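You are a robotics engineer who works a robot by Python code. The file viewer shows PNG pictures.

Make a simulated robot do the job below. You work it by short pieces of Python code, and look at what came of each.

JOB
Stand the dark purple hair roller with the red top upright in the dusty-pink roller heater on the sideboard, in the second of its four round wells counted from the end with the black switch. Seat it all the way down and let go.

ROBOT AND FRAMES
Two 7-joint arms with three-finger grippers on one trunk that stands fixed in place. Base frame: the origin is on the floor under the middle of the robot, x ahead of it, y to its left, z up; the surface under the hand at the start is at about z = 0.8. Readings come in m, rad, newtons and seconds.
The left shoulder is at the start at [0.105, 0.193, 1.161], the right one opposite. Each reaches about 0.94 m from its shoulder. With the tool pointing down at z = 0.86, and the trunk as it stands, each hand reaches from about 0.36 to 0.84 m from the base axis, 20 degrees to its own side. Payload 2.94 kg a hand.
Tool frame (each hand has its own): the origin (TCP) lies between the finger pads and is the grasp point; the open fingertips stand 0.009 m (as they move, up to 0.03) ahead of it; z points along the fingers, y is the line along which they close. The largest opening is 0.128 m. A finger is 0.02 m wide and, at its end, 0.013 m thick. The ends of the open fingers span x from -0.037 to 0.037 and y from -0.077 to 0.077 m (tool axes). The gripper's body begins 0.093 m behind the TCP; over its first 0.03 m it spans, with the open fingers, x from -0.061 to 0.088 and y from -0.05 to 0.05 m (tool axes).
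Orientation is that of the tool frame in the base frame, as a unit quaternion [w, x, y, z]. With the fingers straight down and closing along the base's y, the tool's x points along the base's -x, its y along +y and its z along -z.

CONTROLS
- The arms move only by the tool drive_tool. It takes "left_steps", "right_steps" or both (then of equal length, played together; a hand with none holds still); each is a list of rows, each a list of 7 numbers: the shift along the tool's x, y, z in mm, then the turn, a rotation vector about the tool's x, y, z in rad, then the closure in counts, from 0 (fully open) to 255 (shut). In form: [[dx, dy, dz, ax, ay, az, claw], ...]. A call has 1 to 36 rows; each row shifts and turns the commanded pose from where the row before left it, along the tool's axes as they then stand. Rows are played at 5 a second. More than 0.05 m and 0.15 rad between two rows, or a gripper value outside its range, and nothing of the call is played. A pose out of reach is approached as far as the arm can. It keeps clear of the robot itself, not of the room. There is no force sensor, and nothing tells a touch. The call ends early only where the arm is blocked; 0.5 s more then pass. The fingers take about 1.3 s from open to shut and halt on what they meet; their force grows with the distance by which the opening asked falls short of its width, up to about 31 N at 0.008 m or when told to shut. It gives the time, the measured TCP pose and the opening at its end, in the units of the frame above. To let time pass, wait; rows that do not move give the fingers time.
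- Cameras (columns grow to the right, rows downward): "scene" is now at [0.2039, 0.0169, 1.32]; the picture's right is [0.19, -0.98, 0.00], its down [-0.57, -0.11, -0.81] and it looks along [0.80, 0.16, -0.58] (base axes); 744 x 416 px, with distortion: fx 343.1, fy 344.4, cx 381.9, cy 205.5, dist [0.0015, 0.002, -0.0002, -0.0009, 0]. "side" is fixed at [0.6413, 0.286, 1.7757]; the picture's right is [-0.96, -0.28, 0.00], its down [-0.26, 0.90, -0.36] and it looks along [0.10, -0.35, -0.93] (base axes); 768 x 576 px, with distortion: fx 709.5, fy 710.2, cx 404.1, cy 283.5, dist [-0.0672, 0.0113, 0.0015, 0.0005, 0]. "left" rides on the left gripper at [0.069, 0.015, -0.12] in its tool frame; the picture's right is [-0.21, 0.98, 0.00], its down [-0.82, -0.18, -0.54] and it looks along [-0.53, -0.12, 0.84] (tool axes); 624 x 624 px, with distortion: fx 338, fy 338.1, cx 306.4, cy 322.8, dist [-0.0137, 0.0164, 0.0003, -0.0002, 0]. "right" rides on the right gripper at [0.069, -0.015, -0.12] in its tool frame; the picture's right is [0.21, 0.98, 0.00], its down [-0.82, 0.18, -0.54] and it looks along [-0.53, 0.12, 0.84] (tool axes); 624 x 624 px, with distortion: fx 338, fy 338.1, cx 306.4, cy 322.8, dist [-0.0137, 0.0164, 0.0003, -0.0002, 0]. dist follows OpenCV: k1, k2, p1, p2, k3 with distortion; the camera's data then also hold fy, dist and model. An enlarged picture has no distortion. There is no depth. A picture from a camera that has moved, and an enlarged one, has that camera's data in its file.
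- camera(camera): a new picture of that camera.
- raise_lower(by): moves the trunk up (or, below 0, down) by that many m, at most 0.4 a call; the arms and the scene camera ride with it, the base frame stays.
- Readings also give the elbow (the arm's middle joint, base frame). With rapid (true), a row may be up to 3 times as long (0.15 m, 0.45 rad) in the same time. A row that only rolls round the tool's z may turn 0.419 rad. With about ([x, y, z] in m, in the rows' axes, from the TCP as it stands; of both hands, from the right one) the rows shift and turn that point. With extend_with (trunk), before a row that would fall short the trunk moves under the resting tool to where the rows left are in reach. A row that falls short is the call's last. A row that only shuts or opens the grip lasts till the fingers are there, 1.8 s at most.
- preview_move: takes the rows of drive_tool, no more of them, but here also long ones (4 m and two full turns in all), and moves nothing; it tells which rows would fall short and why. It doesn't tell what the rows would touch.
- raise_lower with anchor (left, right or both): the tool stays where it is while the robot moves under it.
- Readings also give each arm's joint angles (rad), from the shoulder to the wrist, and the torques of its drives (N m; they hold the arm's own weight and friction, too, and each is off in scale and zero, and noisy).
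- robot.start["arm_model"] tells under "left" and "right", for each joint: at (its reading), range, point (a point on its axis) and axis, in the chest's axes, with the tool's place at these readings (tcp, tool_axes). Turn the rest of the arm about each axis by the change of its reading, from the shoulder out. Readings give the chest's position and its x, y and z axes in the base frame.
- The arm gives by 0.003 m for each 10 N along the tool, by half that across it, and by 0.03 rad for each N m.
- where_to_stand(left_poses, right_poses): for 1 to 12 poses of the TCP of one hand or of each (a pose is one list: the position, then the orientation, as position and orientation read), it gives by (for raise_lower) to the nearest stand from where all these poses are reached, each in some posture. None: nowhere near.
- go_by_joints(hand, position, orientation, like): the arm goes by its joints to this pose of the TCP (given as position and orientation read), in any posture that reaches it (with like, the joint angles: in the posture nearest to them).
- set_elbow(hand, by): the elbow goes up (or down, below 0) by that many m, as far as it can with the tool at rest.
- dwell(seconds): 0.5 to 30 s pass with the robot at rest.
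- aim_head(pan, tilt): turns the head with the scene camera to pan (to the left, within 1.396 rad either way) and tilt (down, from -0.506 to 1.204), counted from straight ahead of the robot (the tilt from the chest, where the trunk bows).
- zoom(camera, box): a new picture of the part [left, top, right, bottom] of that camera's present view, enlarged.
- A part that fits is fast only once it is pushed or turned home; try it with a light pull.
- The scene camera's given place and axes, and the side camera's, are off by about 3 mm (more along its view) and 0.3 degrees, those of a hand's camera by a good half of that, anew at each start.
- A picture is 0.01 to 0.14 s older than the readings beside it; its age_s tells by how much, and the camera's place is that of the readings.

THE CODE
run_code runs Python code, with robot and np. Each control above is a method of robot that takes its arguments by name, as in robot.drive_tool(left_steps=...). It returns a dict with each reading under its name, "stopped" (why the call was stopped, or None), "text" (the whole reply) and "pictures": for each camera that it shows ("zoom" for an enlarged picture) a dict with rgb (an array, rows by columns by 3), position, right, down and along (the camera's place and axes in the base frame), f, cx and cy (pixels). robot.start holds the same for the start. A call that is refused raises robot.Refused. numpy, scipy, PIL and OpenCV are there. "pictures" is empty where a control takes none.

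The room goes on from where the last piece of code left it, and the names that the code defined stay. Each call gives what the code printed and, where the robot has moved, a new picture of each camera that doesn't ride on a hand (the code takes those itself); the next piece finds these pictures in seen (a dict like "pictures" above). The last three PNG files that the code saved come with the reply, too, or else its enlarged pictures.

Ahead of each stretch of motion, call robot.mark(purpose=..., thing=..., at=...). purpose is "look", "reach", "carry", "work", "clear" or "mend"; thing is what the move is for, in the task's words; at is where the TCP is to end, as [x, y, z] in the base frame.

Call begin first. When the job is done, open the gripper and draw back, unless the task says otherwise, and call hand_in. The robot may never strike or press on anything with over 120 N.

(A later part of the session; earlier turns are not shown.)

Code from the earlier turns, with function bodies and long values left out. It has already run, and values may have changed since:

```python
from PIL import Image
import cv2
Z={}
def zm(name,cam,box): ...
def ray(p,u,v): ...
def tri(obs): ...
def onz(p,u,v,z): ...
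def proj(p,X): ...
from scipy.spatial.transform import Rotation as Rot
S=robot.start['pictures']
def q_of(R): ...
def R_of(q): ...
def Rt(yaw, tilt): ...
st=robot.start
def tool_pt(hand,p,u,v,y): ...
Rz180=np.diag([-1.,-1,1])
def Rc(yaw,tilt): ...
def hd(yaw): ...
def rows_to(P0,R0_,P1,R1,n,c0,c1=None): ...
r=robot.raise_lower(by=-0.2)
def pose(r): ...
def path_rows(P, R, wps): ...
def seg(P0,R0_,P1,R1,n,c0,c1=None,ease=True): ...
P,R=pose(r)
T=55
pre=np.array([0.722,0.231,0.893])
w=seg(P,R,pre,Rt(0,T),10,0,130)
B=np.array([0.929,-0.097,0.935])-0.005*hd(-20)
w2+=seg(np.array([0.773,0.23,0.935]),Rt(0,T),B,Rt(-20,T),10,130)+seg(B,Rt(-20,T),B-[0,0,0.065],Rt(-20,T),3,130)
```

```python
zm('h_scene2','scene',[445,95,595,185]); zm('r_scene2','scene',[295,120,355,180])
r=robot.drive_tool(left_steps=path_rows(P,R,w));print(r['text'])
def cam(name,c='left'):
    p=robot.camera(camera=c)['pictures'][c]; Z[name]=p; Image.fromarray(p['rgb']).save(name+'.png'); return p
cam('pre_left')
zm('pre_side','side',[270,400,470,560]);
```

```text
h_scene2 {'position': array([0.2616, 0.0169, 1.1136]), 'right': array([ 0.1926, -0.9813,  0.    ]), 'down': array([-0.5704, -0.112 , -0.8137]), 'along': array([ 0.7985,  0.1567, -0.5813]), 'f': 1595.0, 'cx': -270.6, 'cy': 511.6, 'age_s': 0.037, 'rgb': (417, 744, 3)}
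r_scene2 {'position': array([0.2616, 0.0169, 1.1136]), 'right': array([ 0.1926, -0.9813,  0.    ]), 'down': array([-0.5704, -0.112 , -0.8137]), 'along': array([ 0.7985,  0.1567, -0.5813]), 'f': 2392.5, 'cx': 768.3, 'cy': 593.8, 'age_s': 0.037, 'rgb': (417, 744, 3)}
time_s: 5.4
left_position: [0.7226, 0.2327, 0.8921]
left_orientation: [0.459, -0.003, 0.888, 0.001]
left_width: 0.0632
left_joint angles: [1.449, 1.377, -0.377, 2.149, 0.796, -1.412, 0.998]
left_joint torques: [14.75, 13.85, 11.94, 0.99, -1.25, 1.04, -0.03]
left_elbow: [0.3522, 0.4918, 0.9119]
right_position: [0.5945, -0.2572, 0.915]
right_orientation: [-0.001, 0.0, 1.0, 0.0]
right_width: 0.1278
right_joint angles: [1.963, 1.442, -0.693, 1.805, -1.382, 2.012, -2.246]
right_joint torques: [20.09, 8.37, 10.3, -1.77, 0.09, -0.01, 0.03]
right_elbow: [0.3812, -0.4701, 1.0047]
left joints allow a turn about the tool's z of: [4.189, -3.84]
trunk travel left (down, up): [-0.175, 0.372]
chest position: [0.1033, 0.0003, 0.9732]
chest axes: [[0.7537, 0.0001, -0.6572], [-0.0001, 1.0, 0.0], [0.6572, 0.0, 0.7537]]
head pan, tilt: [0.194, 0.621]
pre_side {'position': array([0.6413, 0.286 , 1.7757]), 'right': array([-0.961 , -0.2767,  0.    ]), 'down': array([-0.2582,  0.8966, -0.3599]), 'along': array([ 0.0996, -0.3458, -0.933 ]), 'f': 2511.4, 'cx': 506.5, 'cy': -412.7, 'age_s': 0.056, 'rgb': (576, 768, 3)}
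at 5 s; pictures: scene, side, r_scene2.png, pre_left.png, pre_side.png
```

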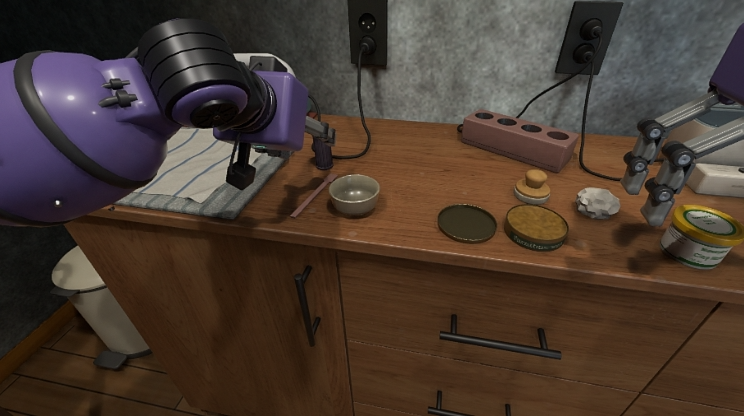

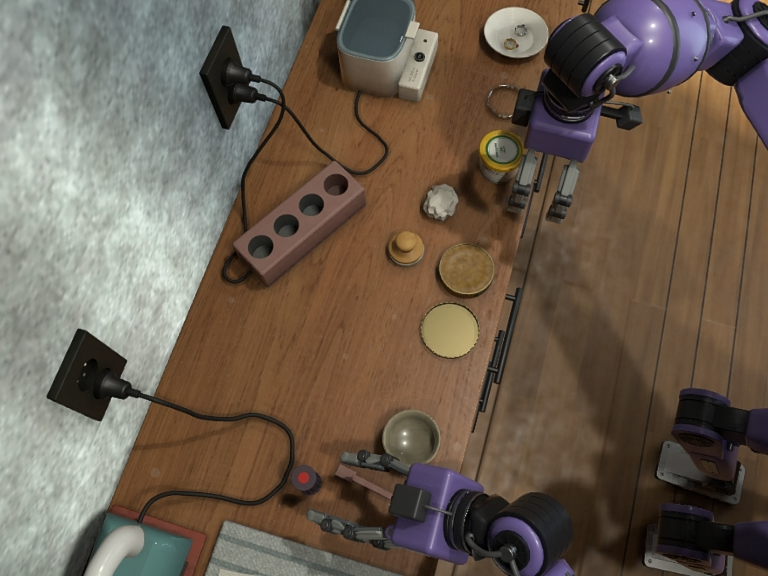

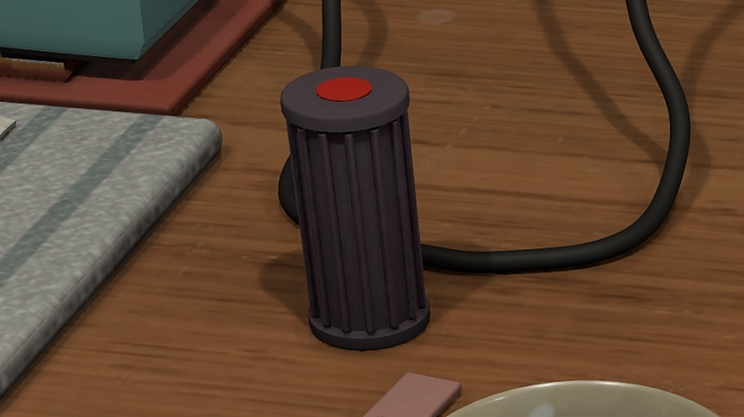

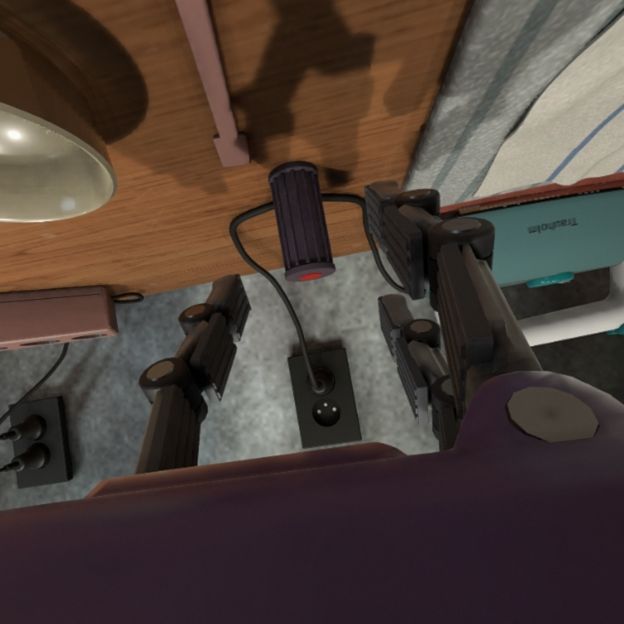

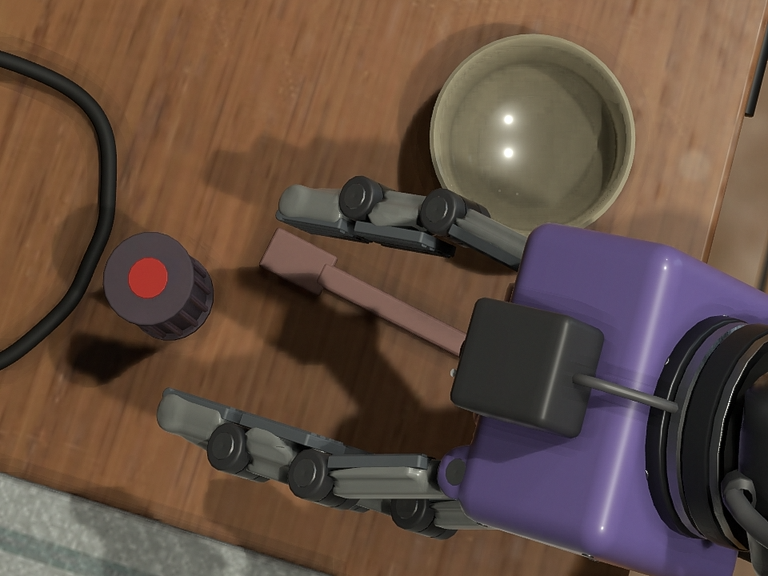

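```python
zm('pre_f','left',[200,140,480,420]); zm('pre_r','left',[235,150,375,290])
def tool_pt(r,p,u,v,y):
    P,R=pose(r)
    o,d=ray(p,u,v); o=R.T@(o-P); d=R.T@d
    return (o+d*(y-o[1])/d[1])*1000
rpre=r
```

```text
pre_f {'position': array([0.5853, 0.2444, 0.9058]), 'right': array([0.1178, 0.978 , 0.1725]), 'down': array([ 0.037 , -0.1779,  0.9833]), 'along': array([ 0.9923, -0.1095, -0.0571]), 'f': 751.0, 'cx': 236.9, 'cy': 407.5, 'age_s': 0.038, 'rgb': (624, 624, 3)}
pre_r {'position': array([0.5853, 0.2444, 0.9058]), 'right': array([0.1178, 0.978 , 0.1725]), 'down': array([ 0.037 , -0.1779,  0.9833]), 'along': array([ 0.9923, -0.1095, -0.0571]), 'f': 1501.2, 'cx': 317.9, 'cy': 769.4, 'age_s': 0.038, 'rgb': (624, 624, 3)}
at 5 s; pictures: pre_f.png, pre_r.png
```

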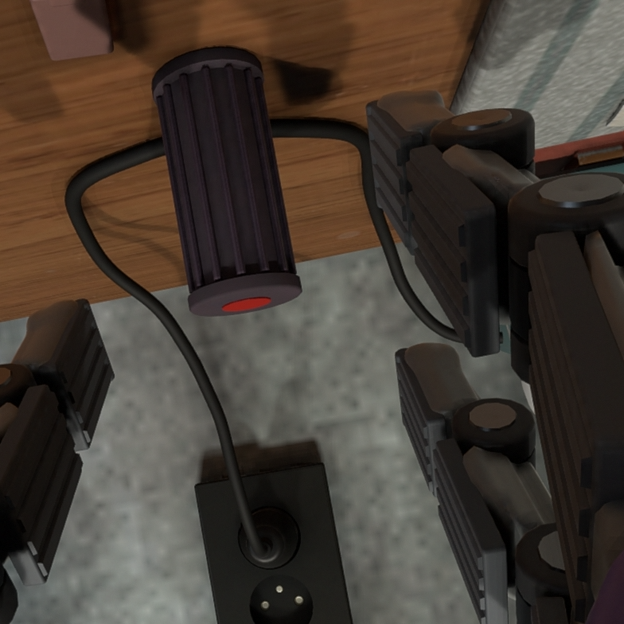

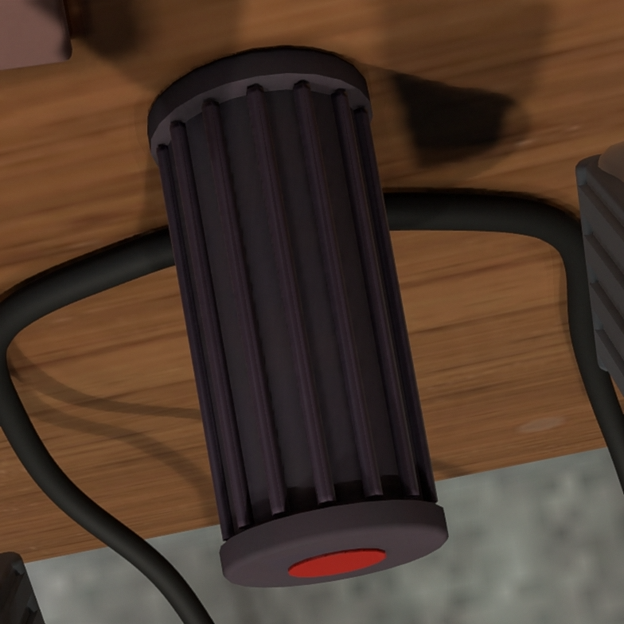

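```python
p=Z['pre_f']
for y in [0.0316,0.033]:
  print('pair',[tool_pt(rpre,p,*uv,y) for uv in [(366,104),(376,203),(395,352),(402,422)]])
print('thumb',[tool_pt(rpre,p,*uv,-0.0316) for uv in [(88,302),(113,375)]])
P,R=pose(rpre)
for nm,a,b in [('upper finger outer tip',(402,422),(166,390)),('thumb tip',(113,375),(279,220))]:
    X,e=tri([(p,*a),(Z['pre_side'],*b)]);print(nm,R.T@(X-P)*1000,e)
print('top, left cams',tri([(Z['pre_r'],336.5,562.5),(Z['r_left'],301,467)]))
print('top, left+side',tri([(Z['pre_r'],336.5,562.5),(Z['r_side'],372,268)]))
print('top, all',tri([(Z['pre_r'],336.5,562.5),(Z['r_side'],372,268),(Z['r_left'],301,467),(Z['r_scene'],367,134),(Z['r_scene2'],344,89)]))
print('top, scene',tri([(Z['r_scene'],367,134),(Z['r_scene2'],344,89)]))
```

```text
pair [array([32.8856, 31.6   , 42.1247]), array([11.0188, 31.6   , 45.3017]), array([-26.0774,  31.6   ,  42.8574]), array([-49.2148,  31.6   ,  45.7495])]
pair [array([30.2931, 33.    , 54.0271]), array([ 6.8198, 33.    , 57.4376]), array([-33.0019,  33.    ,  54.8137]), array([-57.8392,  33.    ,  57.9182])]
thumb [array([ 10.8687, -31.6   ,  22.6534]), array([ -6.6353, -31.6   ,  22.0657])]
upper finger outer tip [-35.1161  32.1764  26.022 ] [2.8, 2.8]
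thumb tip [ -7.6432 -30.7731  24.0488] [1.4, 1.4]
top, left cams (array([0.7887, 0.2292, 0.8666]), [0.2, 0.2])
top, left+side (array([0.7872, 0.2314, 0.8668]), [1.9, 1.9])
top, all (array([0.7888, 0.2298, 0.8679]), [1.4, 4.0, 1.2, 2.6, 2.0])
top, scene (array([0.7919, 0.2291, 0.8681]), [0.2, 0.2])
at 5 s; pictures: none, as the robot has not moved
```

```python
def tool_z(r,p,u,v,z):
    P,R=pose(r)
    o,d=ray(p,u,v); o=R.T@(o-P); d=R.T@d
    return (o+d*(z-o[2])/d[2])*1000
for z in [0.023,0.026]:
  print([tool_z(rpre,p,*uv,z) for uv in [(366,104),(376,203),(395,352),(402,422),(88,302),(113,375)]])
print('open',[tool_z(st,Z['f_pairL'],*uv,0.009) for uv in [(221,90),(217,218),(211,398),(209,484)]])
zm('g_scene2','scene',[220,70,360,200])
zm('g_side2','side',[295,440,415,560]);
```

```text
[array([37.0511, 29.3505, 23.    ]), array([18.7353, 29.0273, 23.    ]), array([-14.5769,  29.2748,  23.    ]), array([-33.0915,  28.9827,  23.    ]), array([ 10.7294, -31.7073,  23.    ]), array([ -7.1277, -31.8906,  23.    ])]
[array([36.3977, 29.7034, 26.    ]), array([17.6973, 29.3733, 26.    ]), array([-16.3144,  29.6261,  26.    ]), array([-35.2177,  29.3278,  26.    ]), array([  9.5233, -32.6365,  26.    ]), array([ -8.7087, -32.8236,  26.    ])]
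open [array([36.292 , 65.1765,  9.    ]), array([16.5182, 65.1296,  9.    ]), array([-17.867 ,  64.9803,   9.    ]), array([-37.9349,  65.0608,   9.    ])]
g_scene2 {'position': array([0.262 , 0.0169, 1.1134]), 'right': array([ 0.1926, -0.9813, -0.0001]), 'down': array([-0.5707, -0.112 , -0.8135]), 'along': array([ 0.7982,  0.1567, -0.5816]), 'f': 1105.4, 'cx': 667.4, 'cy': 434.5, 'age_s': 0.054, 'rgb': (417, 744, 3)}
g_side2 {'position': array([0.6413, 0.286 , 1.7757]), 'right': array([-0.961 , -0.2767,  0.    ]), 'down': array([-0.2582,  0.8966, -0.3599]), 'along': array([ 0.0996, -0.3458, -0.933 ]), 'f': 3340.6, 'cx': 617.8, 'cy': -737.9, 'age_s': 0.056, 'rgb': (576, 768, 3)}
at 5 s; pictures: g_scene2.png, g_side2.png
```

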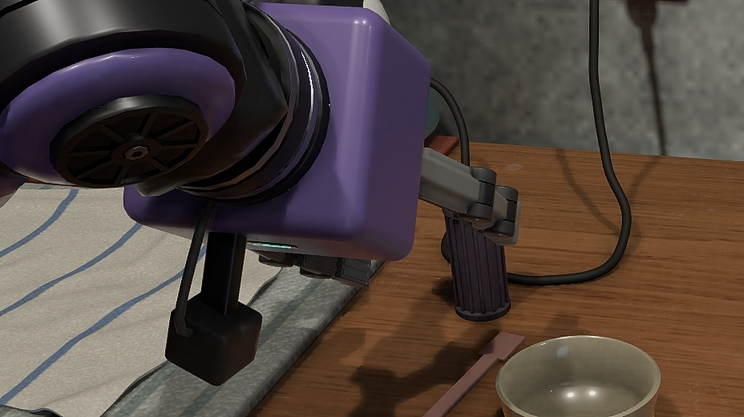

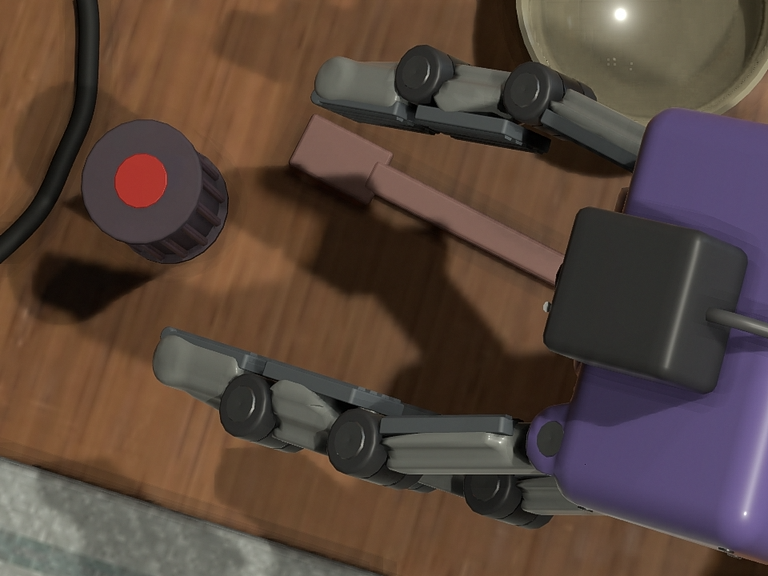

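```python
def circ(c,rad,ax=(0,0,1),n=90):
    ax=np.array(ax,float);ax/=np.linalg.norm(ax);a=np.cross(ax,[0,1,0]);a/=np.linalg.norm(a);b=np.cross(ax,a)
    t=np.linspace(0,2*np.pi,n,endpoint=False);return np.array(c)+rad*(np.outer(np.cos(t),a)+np.outer(np.sin(t),b))
def overlay(p,items,name):
    im=p['rgb'].copy()
    for pts,col in items:
        for X in pts:
            u=proj(p,X); 
            if abs(u).max()<5000: cv2.circle(im,(int(round(u[0])),int(round(u[1]))),1,col,-1)
    Image.fromarray(im).save(name+'.png')
tp=np.array([0.7887,0.2292,0.8663])
overlay(Z['pre_r'],[(circ(tp,0.0156),(255,255,0)),(circ(tp-[0,0,0.065],0.0156),(0,255,0))],'fit')
PHI=13.5
def Rg(yaw,t=T): return Rt(yaw,t)@Rot.from_euler('z',PHI,degrees=True).as_matrix()
pin=np.array([0.0135,0,0.022])
roll_top=np.array([0.7887,0.2311,0.8667])
Pg=roll_top-[0,0,0.009]-Rg(0)@pin
print(Pg,Rg(0)@np.array([7,29.2,0]))
P,R=pose(rpre)
wg=seg(P,R,Pg,Rg(0),6,130,155)
Bp=np.array([0.929,-0.097,0.856+0.056+0.02])-Rg(-20)@pin
w2=seg(Pg,Rg(0),Pg+[0,0,0.07],Rg(0),3,155)+seg(Pg+[0,0,0.07],Rg(0),Bp,Rg(-20),10,155)+seg(Bp,Rg(-20),Bp-[0,0,0.057],Rg(-20),3,155)
print(Bp,robot.preview_move(left_steps=path_rows(P,R,wg+w2))['text'])
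```

```text
[0.7782 0.2279 0.8811] [ 0.0057 30.0273  0.0082]
[ 0.9181 -0.0964  0.9554] every row is in reach
at 5 s; pictures: scene, side, fit.png
```

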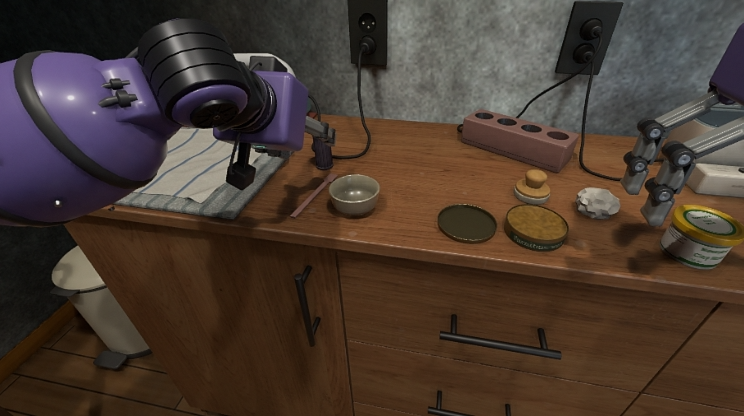

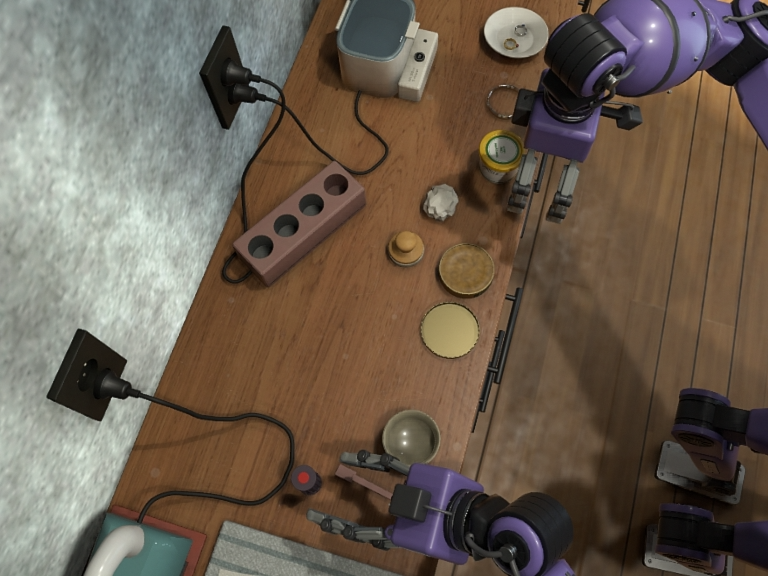

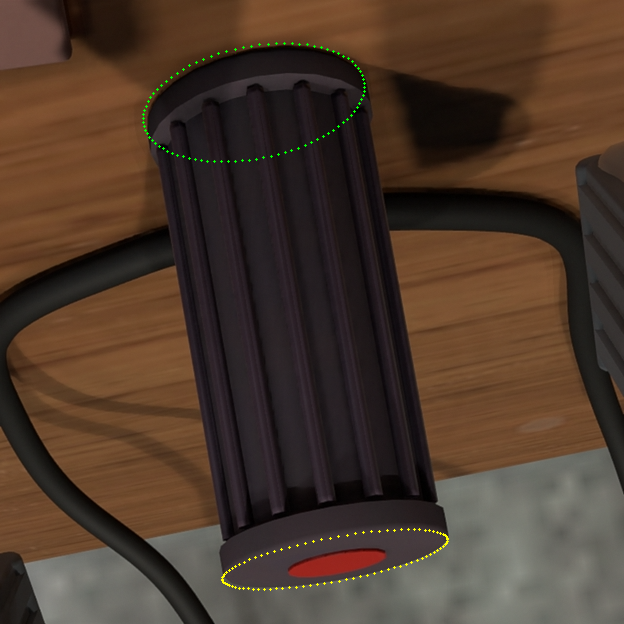

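```python
robot.mark(purpose='reach',thing='dark purple hair roller with the red top',at=[float(x) for x in Pg])
r=robot.drive_tool(left_steps=path_rows(P,R,wg));print(r['text']);rg=r
print(pose(r)[0]-Pg, Rot.from_matrix(Rg(0).T@pose(r)[1]).as_rotvec())
cam('g_left');zm('g_l','left',[200,120,440,360]);zm('g_s','side',[265,435,365,535]);
```

```text
time_s: 7.7
left_position: [0.7772, 0.2262, 0.8804]
left_orientation: [0.462, 0.106, 0.879, 0.053]
left_width: 0.0501
left_joint angles: [1.553, 1.318, -0.513, 1.977, 0.752, -1.309, 0.707]
left_joint torques: [16.54, 12.93, 12.03, 1.52, -1.18, 1.08, 0.08]
left_elbow: [0.3772, 0.476, 0.9121]
right_position: [0.5942, -0.2574, 0.9149]
right_orientation: [-0.001, 0.001, 1.0, 0.0]
right_width: 0.1278
right_joint angles: [1.963, 1.442, -0.693, 1.803, -1.382, 2.014, -2.246]
right_joint torques: [20.55, 8.31, 10.56, -1.66, 0.08, -0.01, 0.04]
right_elbow: [0.382, -0.4712, 1.0042]
left joints allow a turn about the tool's z of: [4.014, -4.014]
trunk travel left (down, up): [-0.175, 0.372]
chest position: [0.1051, 0.0004, 0.9734]
chest axes: [[0.7536, 0.0001, -0.6574], [0.0, 1.0, 0.0001], [0.6574, -0.0001, 0.7536]]
head pan, tilt: [0.194, 0.621]
[-0.001  -0.0017 -0.0007] [ 0.0029 -0.0082  0.0019]
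g_l {'position': array([0.6427, 0.2563, 0.8988]), 'right': array([0.2518, 0.8982, 0.3604]), 'down': array([-0.0159, -0.3685,  0.9295]), 'along': array([ 0.9677, -0.2398, -0.0785]), 'f': 876.3, 'cx': 276.4, 'cy': 527.4, 'age_s': 0.029, 'rgb': (624, 624, 3)}
g_s {'position': array([0.6413, 0.286 , 1.7757]), 'right': array([-0.961 , -0.2767,  0.    ]), 'down': array([-0.2582,  0.8966, -0.3599]), 'along': array([ 0.0996, -0.3458, -0.933 ]), 'f': 4010.0, 'cx': 892.1, 'cy': -857.4, 'age_s': 0.047, 'rgb': (576, 768, 3)}
at 8 s; pictures: scene, side, g_left.png, g_l.png, g_s.png
```

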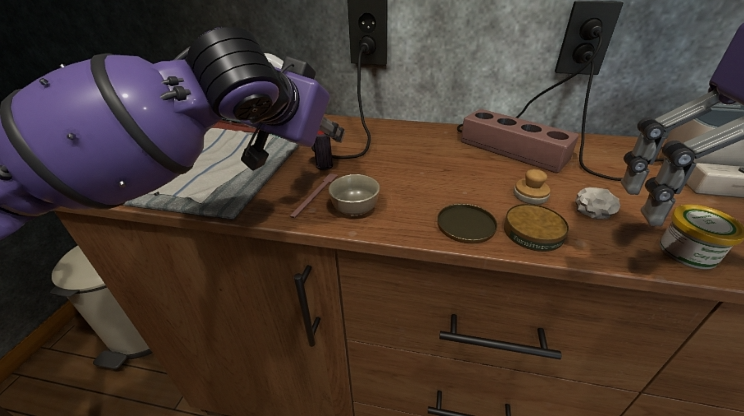

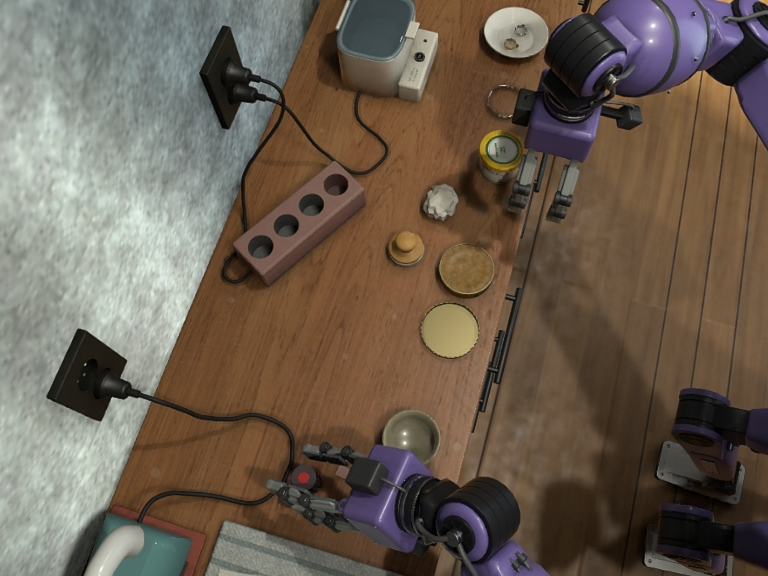

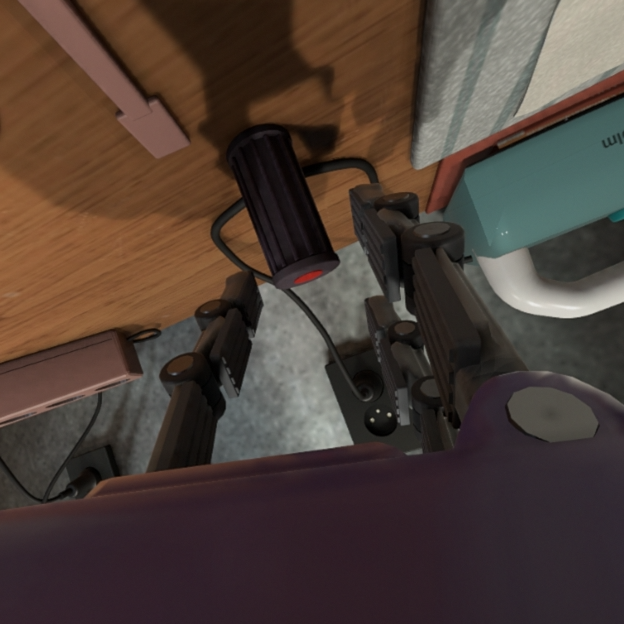

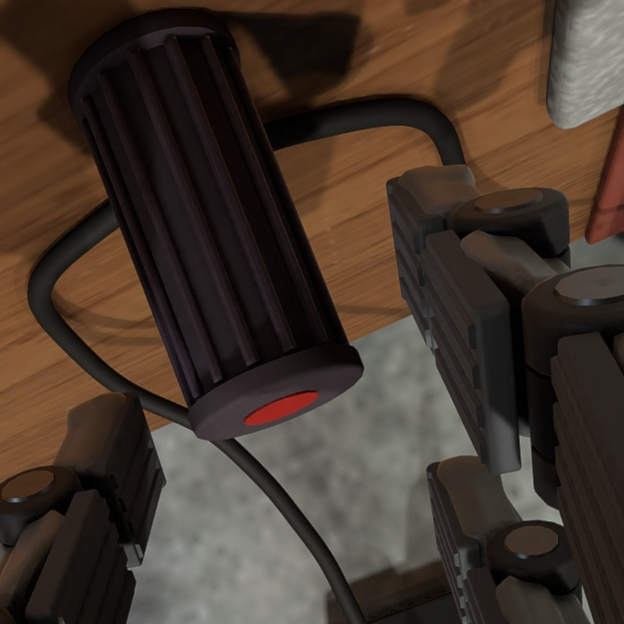

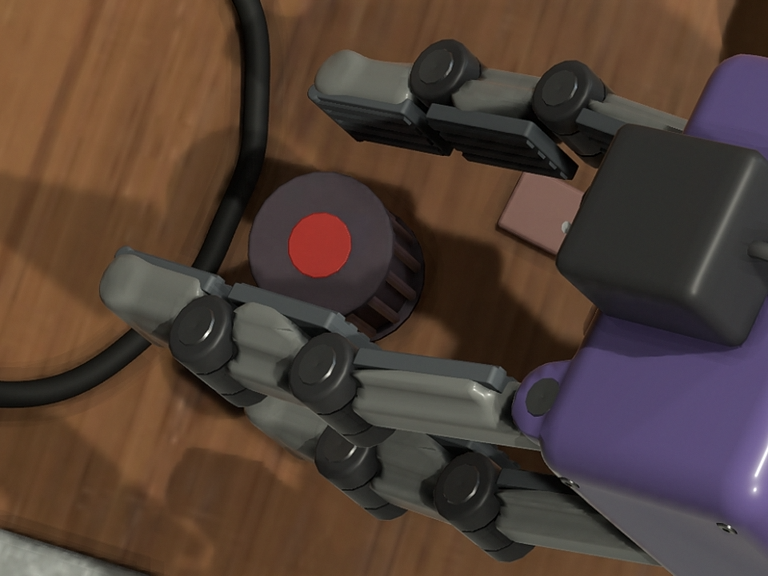

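```python
p=Z['g_l'];P,R=pose(rg)
for z in [0.026,0.029]:
  print([tool_z(rg,p,*uv,z) for uv in [(387,182),(402,290),(427,468),(137,395),(165,478)]])
X,e=tri([(p,281,409),(Z['r_left'],301,467)]);print('top',X,e,R.T@(X-P)*1000)
Xs,e=tri([(p,281,409),(Z['g_s'],320,244)]);print('top w side',Xs,e,R.T@(Xs-P)*1000)
Xt,e=tri([(p,165,478),(Z['g_s'],309,93)]);print('thumb upper tip',Xt,e,R.T@(Xt-P)*1000)
Xt,e=tri([(p,137,395),(Z['g_s'],355,140)]);print('thumb lower tip',Xt,e,R.T@(Xt-P)*1000)
print('pinch point',P+R@pin)
overlay(p,[(circ(X,0.0156),(255,255,0)),(circ(X-[0,0,0.0645],0.0156),(0,255,0))],'fit')
```

```text
[array([34.3437, 25.4869, 26.    ]), array([16.5267, 25.3739, 26.    ]), array([-18.7297,  25.2023,  26.    ]), array([  7.7682, -24.4232,  26.    ]), array([ -9.9727, -24.3445,  26.    ])]
[array([33.6906, 25.7148, 29.    ]), array([15.5108, 25.5995, 29.    ]), array([-20.4635,  25.4244,  29.    ]), array([  6.5739, -25.2117,  29.    ]), array([-11.5282, -25.1314,  29.    ])]
top [0.786  0.2293 0.869 ] [0.3, 0.3] [ 5.0217  2.0007 13.7156]
top w side [0.7866 0.2311 0.8689] [2.2, 2.2] [ 5.2033  3.8159 14.2777]
thumb upper tip [0.7994 0.2019 0.8693] [1.3, 1.3] [ -9.0504 -22.6673  24.7511]
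thumb lower tip [0.7883 0.2071 0.8557] [1.9, 1.9] [  9.1718 -21.7768  23.3066]
pinch point [0.7879 0.2293 0.8571]
at 8 s; pictures: fit.png
```

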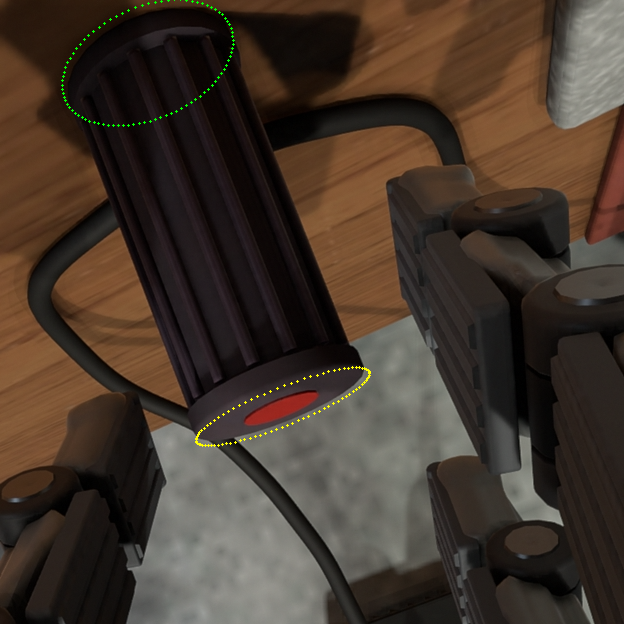

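```python
for nm,rr in [('left0',st),('pre_left',rpre),('g_left',rg)]:
    P_,R_=pose(rr);q=Z[nm];print(nm,R_.T@(q['position']-P_)*1000,R_.T@q['along'],R_.T@q['right'])
def pads(P,R,w,tip):
    pts=[]
    for x0,x1,y in [(-0.01,0.01,-w/2),(0.017,0.037,w/2),(-0.037,-0.017,w/2)]:
        cs=[(x0,tip),(x1,tip),(x1,tip-0.031),(x0,tip-0.031),(x0,tip)]
        for a,b in zip(cs[:-1],cs[1:]):
            for s in np.linspace(0,1,12): pts.append(P+R@np.array([a[0]+(b[0]-a[0])*s,y,a[1]+(b[1]-a[1])*s]))
    return pts
p=zm('g_s','side',[262,435,342,515])
overlay(p,[(pads(P,R,0.0501,0.028),(0,255,0)),(circ([0.7887,0.2311,0.8675],0.0156),(255,255,0))],'fit_s')
p=Z['g_l']
overlay(p,[(pads(P,R,0.0501,0.028),(0,255,0)),(circ([0.7895,0.2286,0.868],0.0156),(255,255,0)),(circ([0.7895,0.2286,0.868-0.0645],0.0156),(255,255,0))],'fit_l')
```

```text
left0 [  69.3   15.1 -120.7] [-0.5281 -0.116   0.8412] [-0.2146  0.9767  0.    ]
pre_left [  68.1719   12.5446 -119.8795] [-0.5268 -0.1156  0.842 ] [-0.2132  0.9771  0.0008]
g_left [  66.4154   14.296  -121.3237] [-0.5265 -0.1151  0.8424] [-0.216   0.9764 -0.0015]
g_s {'position': array([0.6413, 0.286 , 1.7757]), 'right': array([-0.961 , -0.2767,  0.    ]), 'down': array([-0.2582,  0.8966, -0.3599]), 'along': array([ 0.0996, -0.3458, -0.933 ]), 'f': 5020.0, 'cx': 1111.8, 'cy': -1073.9, 'age_s': 0.047, 'rgb': (576, 768, 3)}
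at 8 s; pictures: g_s.png, fit_s.png, fit_l.png
```

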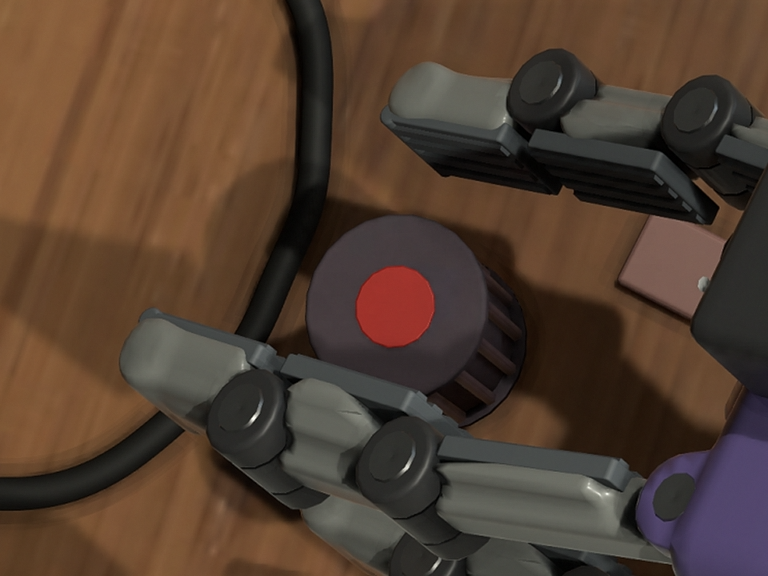

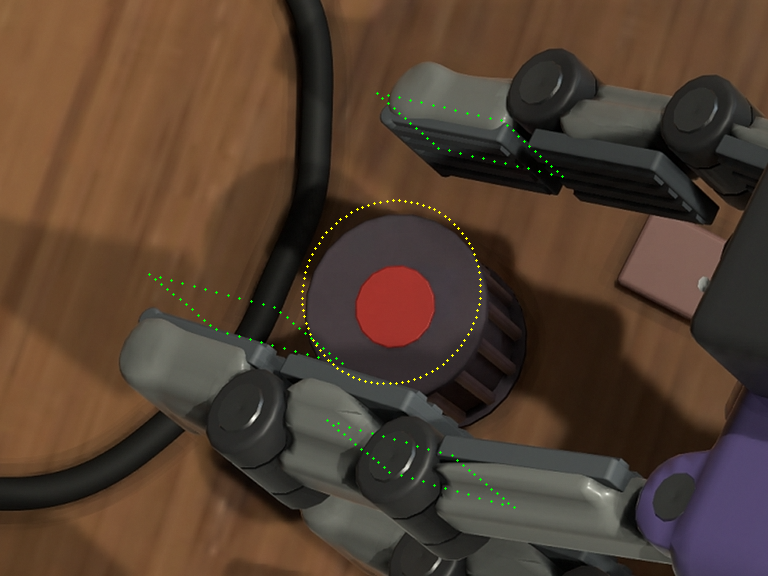

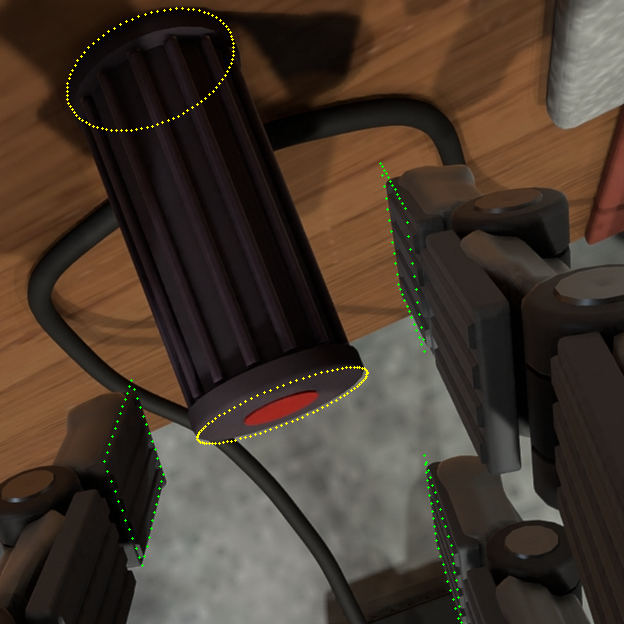

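```python
d=Rg(0).T@np.array([1.5,-0.7,0])
rows=[[float(d[0]),float(d[1]),float(d[2]),0,0,0,172],[0,0,0,0,0,0,186],[0,0,0,0,0,0,203],[0,0,0,0,0,0,203]]
r=robot.drive_tool(left_steps=rows);print(r['text']);rc=r
cam('c_left');zm('c_l','left',[200,105,440,345]);zm('c_s','side',[262,435,342,515]);
```

```text
time_s: 9.2
left_position: [0.778, 0.2263, 0.8807]
left_orientation: [0.463, 0.106, 0.878, 0.053]
left_width: 0.0303
left_joint angles: [1.553, 1.314, -0.515, 1.974, 0.747, -1.309, 0.705]
left_joint torques: [15.88, 12.23, 11.28, 1.76, -0.82, 0.98, 0.14]
left_elbow: [0.3774, 0.4706, 0.9099]
right_position: [0.5941, -0.2573, 0.9151]
right_orientation: [-0.001, 0.001, 1.0, 0.0]
right_width: 0.1278
right_joint angles: [1.963, 1.442, -0.693, 1.803, -1.382, 2.012, -2.246]
right_joint torques: [20.13, 8.41, 10.31, -1.98, 0.05, -0.06, 0.03]
right_elbow: [0.382, -0.4712, 1.0042]
left joints allow a turn about the tool's z of: [4.014, -4.014]
trunk travel left (down, up): [-0.175, 0.372]
chest position: [0.1049, 0.0005, 0.9735]
chest axes: [[0.7537, 0.0, -0.6572], [0.0, 1.0, 0.0], [0.6572, 0.0, 0.7537]]
head pan, tilt: [0.194, 0.62]
c_l {'position': array([0.6433, 0.258 , 0.8971]), 'right': array([0.2519, 0.8983, 0.3599]), 'down': array([-0.0183, -0.3674,  0.9299]), 'along': array([ 0.9676, -0.2408, -0.0762]), 'f': 876.3, 'cx': 276.4, 'cy': 566.3, 'age_s': 0.056, 'rgb': (624, 624, 3)}
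c_s {'position': array([0.6413, 0.286 , 1.7757]), 'right': array([-0.961 , -0.2767,  0.    ]), 'down': array([-0.2582,  0.8966, -0.3599]), 'along': array([ 0.0996, -0.3458, -0.933 ]), 'f': 5020.0, 'cx': 1111.8, 'cy': -1073.9, 'age_s': 0.04, 'rgb': (576, 768, 3)}
at 9 s; pictures: scene, side, c_left.png, c_l.png, c_s.png
```

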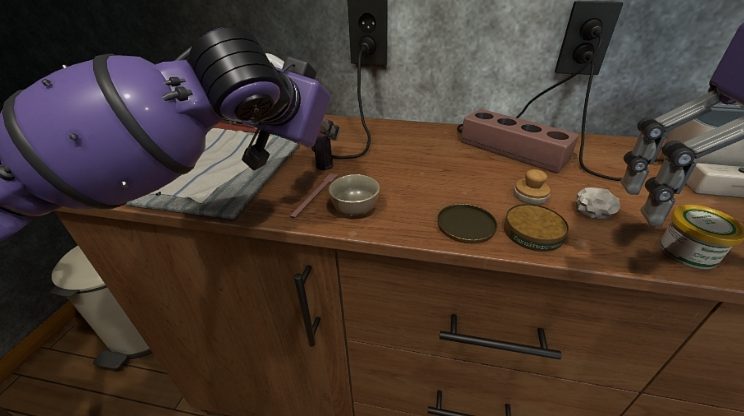

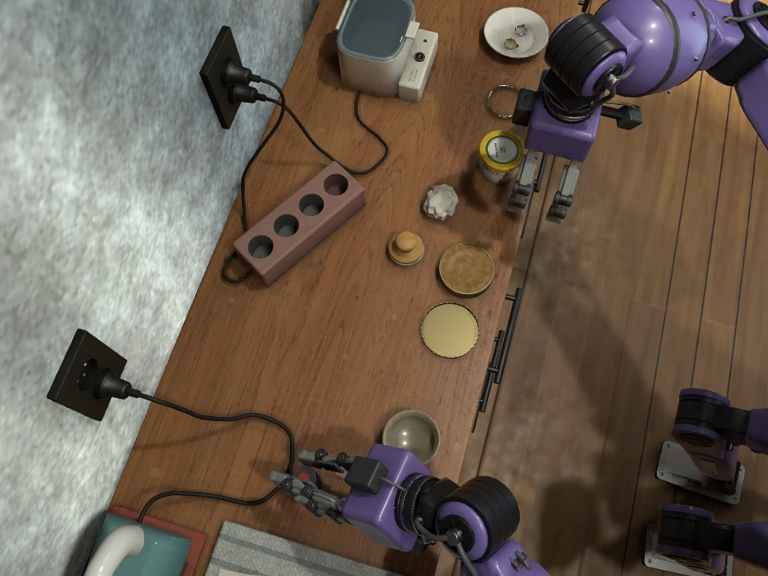

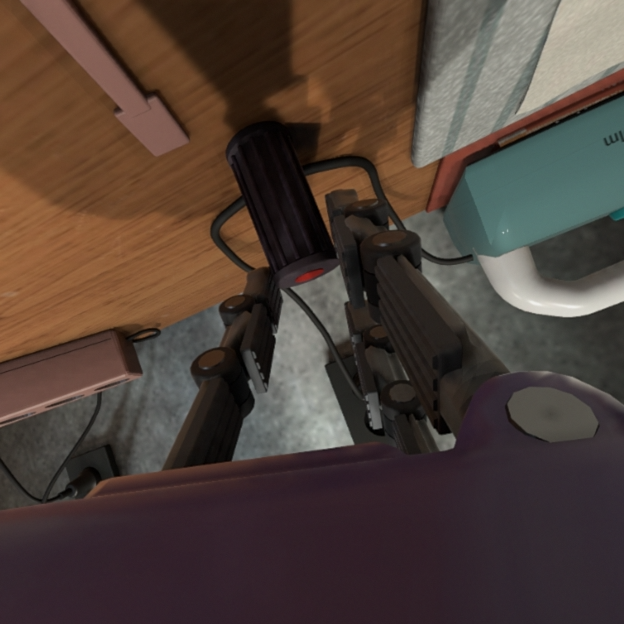

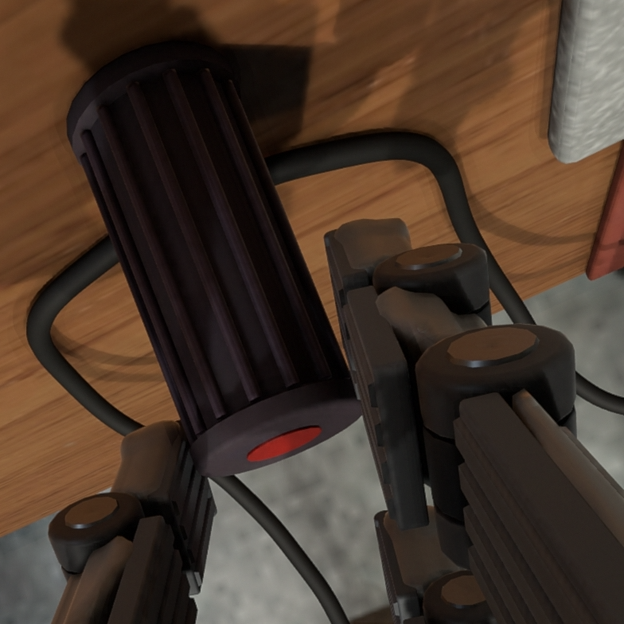

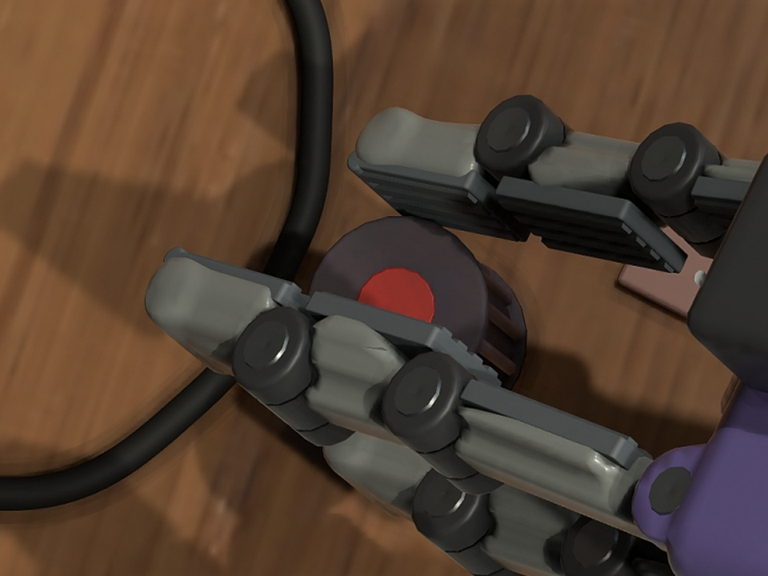

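```python
robot.mark(purpose='carry',thing='dark purple hair roller with the red top, to the second well of the roller heater',at=[0.918,-0.096,0.901])
Pc=Pg+[0.0015,-0.0007,0]; Rc_=Rg(0)
w=[(Pc+o,Rg(y),203) for o,y in [([0,0,0.006],0),([0,0,0.02],0),([0.001,-0.002,0.038],0),([0.004,-0.009,0.056],-0.5),([0.009,-0.02,0.069],-1.2),([0.014,-0.032,0.075],-2)]]
r=robot.drive_tool(left_steps=path_rows(Pc,Rc_,w));print(r['text']);rl=r
Pc,Rc_=w[-1][0],w[-1][1]
cam('l_left');zm('l_l','left',[200,105,440,345]);
```

```text
time_s: 10.8
left_position: [0.7934, 0.1943, 0.9562]
left_orientation: [0.46, 0.122, 0.878, 0.045]
left_width: 0.0303
left_joint angles: [1.768, 1.227, -0.524, 1.878, 0.833, -1.442, 0.599]
left_joint torques: [19.4, 11.06, 12.49, 1.04, -1.12, 1.29, 0.05]
left_elbow: [0.4158, 0.4382, 0.9341]
right_position: [0.5944, -0.2573, 0.9149]
right_orientation: [-0.001, 0.0, 1.0, 0.0]
right_width: 0.1278
right_joint angles: [1.965, 1.442, -0.693, 1.803, -1.382, 2.014, -2.246]
right_joint torques: [19.82, 9.32, 10.92, -1.47, 0.15, -0.09, 0.0]
right_elbow: [0.382, -0.4712, 1.0042]
left joints allow a turn about the tool's z of: [3.84, -4.014]
trunk travel left (down, up): [-0.175, 0.372]
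chest position: [0.1052, 0.0004, 0.9734]
chest axes: [[0.7535, 0.0001, -0.6575], [-0.0001, 1.0, 0.0001], [0.6575, 0.0, 0.7535]]
head pan, tilt: [0.194, 0.621]
l_l {'position': array([0.6592, 0.2295, 0.9731]), 'right': array([0.2865, 0.8883, 0.359 ]), 'down': array([-0.0245, -0.3678,  0.9295]), 'along': array([ 0.9577, -0.2751, -0.0836]), 'f': 876.3, 'cx': 276.4, 'cy': 566.3, 'age_s': 0.05, 'rgb': (624, 624, 3)}
at 11 s; pictures: scene, side, l_left.png, l_l.png
```

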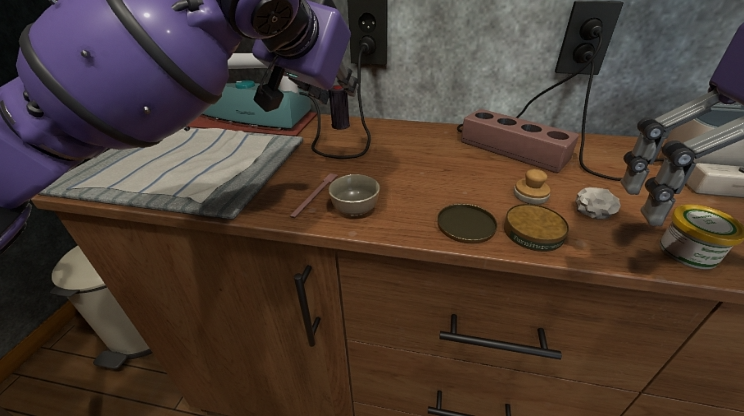

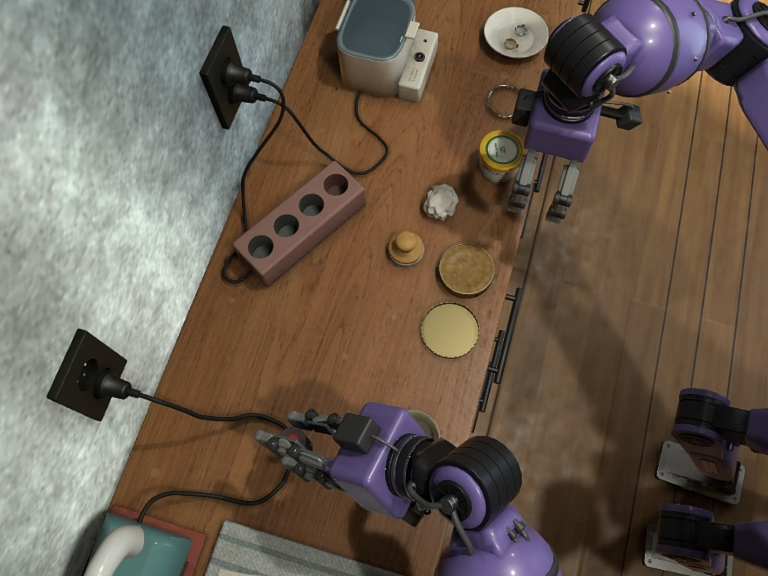

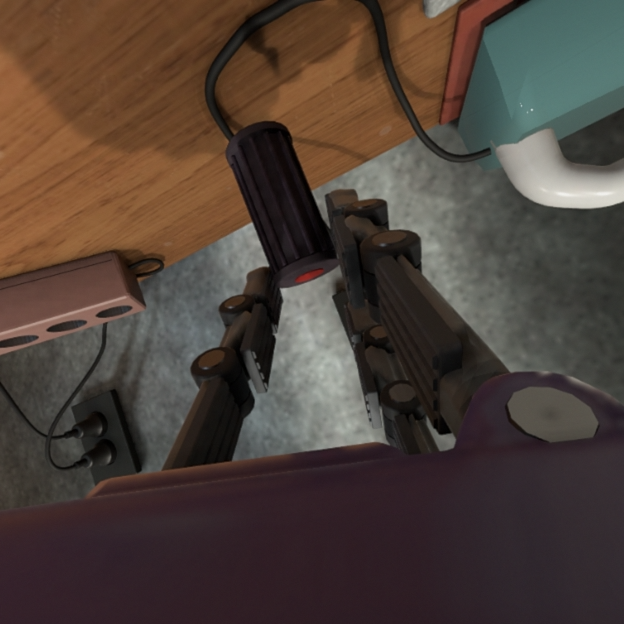

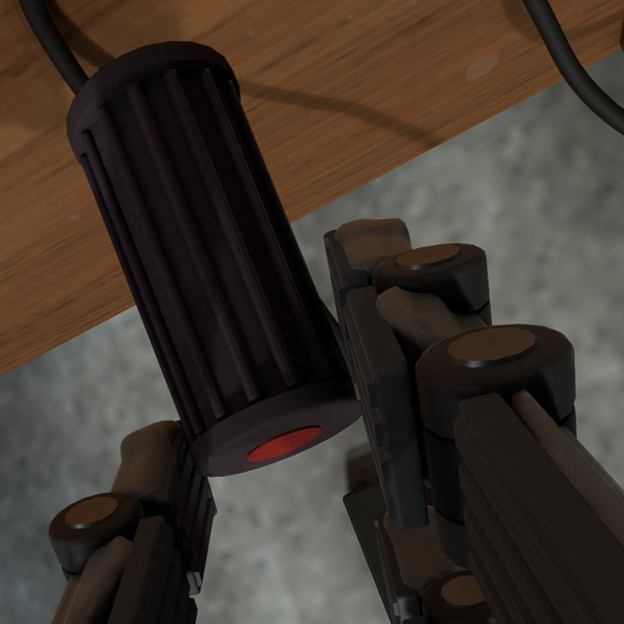

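```python
Ph=np.array([0.929,-0.097,0.9295])-Rg(-20)@pin
print(Pc,Ph)
w=seg(Pc,Rc_,Ph,Rg(-20),13,203)
rows=path_rows(Pc,Rc_,w)
r=robot.drive_tool(left_steps=rows);print(r['text']);rh=r
Pc,Rc_=Ph,Rg(-20)
cam('h_left');zm('h_l','left',[170,55,410,295]);zm('h_s','side',[235,170,345,280]);
```

```text
[0.7937 0.1952 0.9561] [ 0.9181 -0.0964  0.9529]
time_s: 13.9
left_position: [0.9158, -0.099, 0.9526]
left_orientation: [0.462, 0.257, 0.848, -0.028]
left_width: 0.0303
left_joint angles: [2.166, 0.569, -0.782, 1.105, 0.744, -1.169, 0.319]
left_joint torques: [28.14, 6.8, 9.22, 4.0, -0.71, 1.56, 0.01]
left_elbow: [0.5183, 0.193, 0.9582]
right_position: [0.5943, -0.2573, 0.9151]
right_orientation: [-0.001, 0.001, 1.0, 0.0]
right_width: 0.1278
right_joint angles: [1.969, 1.442, -0.691, 1.803, -1.381, 2.018, -2.244]
right_joint torques: [19.93, 9.07, 10.33, -2.08, 0.08, -0.1, -0.02]
right_elbow: [0.3819, -0.4715, 1.0025]
left joints allow a turn about the tool's z of: [3.491, -3.491]
trunk travel left (down, up): [-0.175, 0.372]
chest position: [0.1044, -0.0011, 0.9707]
chest axes: [[0.7527, -0.0001, -0.6584], [0.0, 1.0, -0.0001], [0.6584, 0.0, 0.7527]]
head pan, tilt: [0.194, 0.621]
h_l {'position': array([ 0.7978, -0.0234,  0.9694]), 'right': array([0.545 , 0.759 , 0.3561]), 'down': array([-0.1376, -0.3381,  0.931 ]), 'along': array([ 0.827 , -0.5565, -0.0799]), 'f': 876.3, 'cx': 354.5, 'cy': 695.9, 'age_s': 0.054, 'rgb': (624, 624, 3)}
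h_s {'position': array([0.6413, 0.286 , 1.7757]), 'right': array([-0.961 , -0.2767,  0.    ]), 'down': array([-0.2582,  0.8966, -0.3599]), 'along': array([ 0.0996, -0.3458, -0.933 ]), 'f': 3692.5, 'cx': 980.6, 'cy': 594.1, 'age_s': 0.038, 'rgb': (576, 768, 3)}
at 14 s; pictures: scene, side, h_left.png, h_l.png, h_s.png
```

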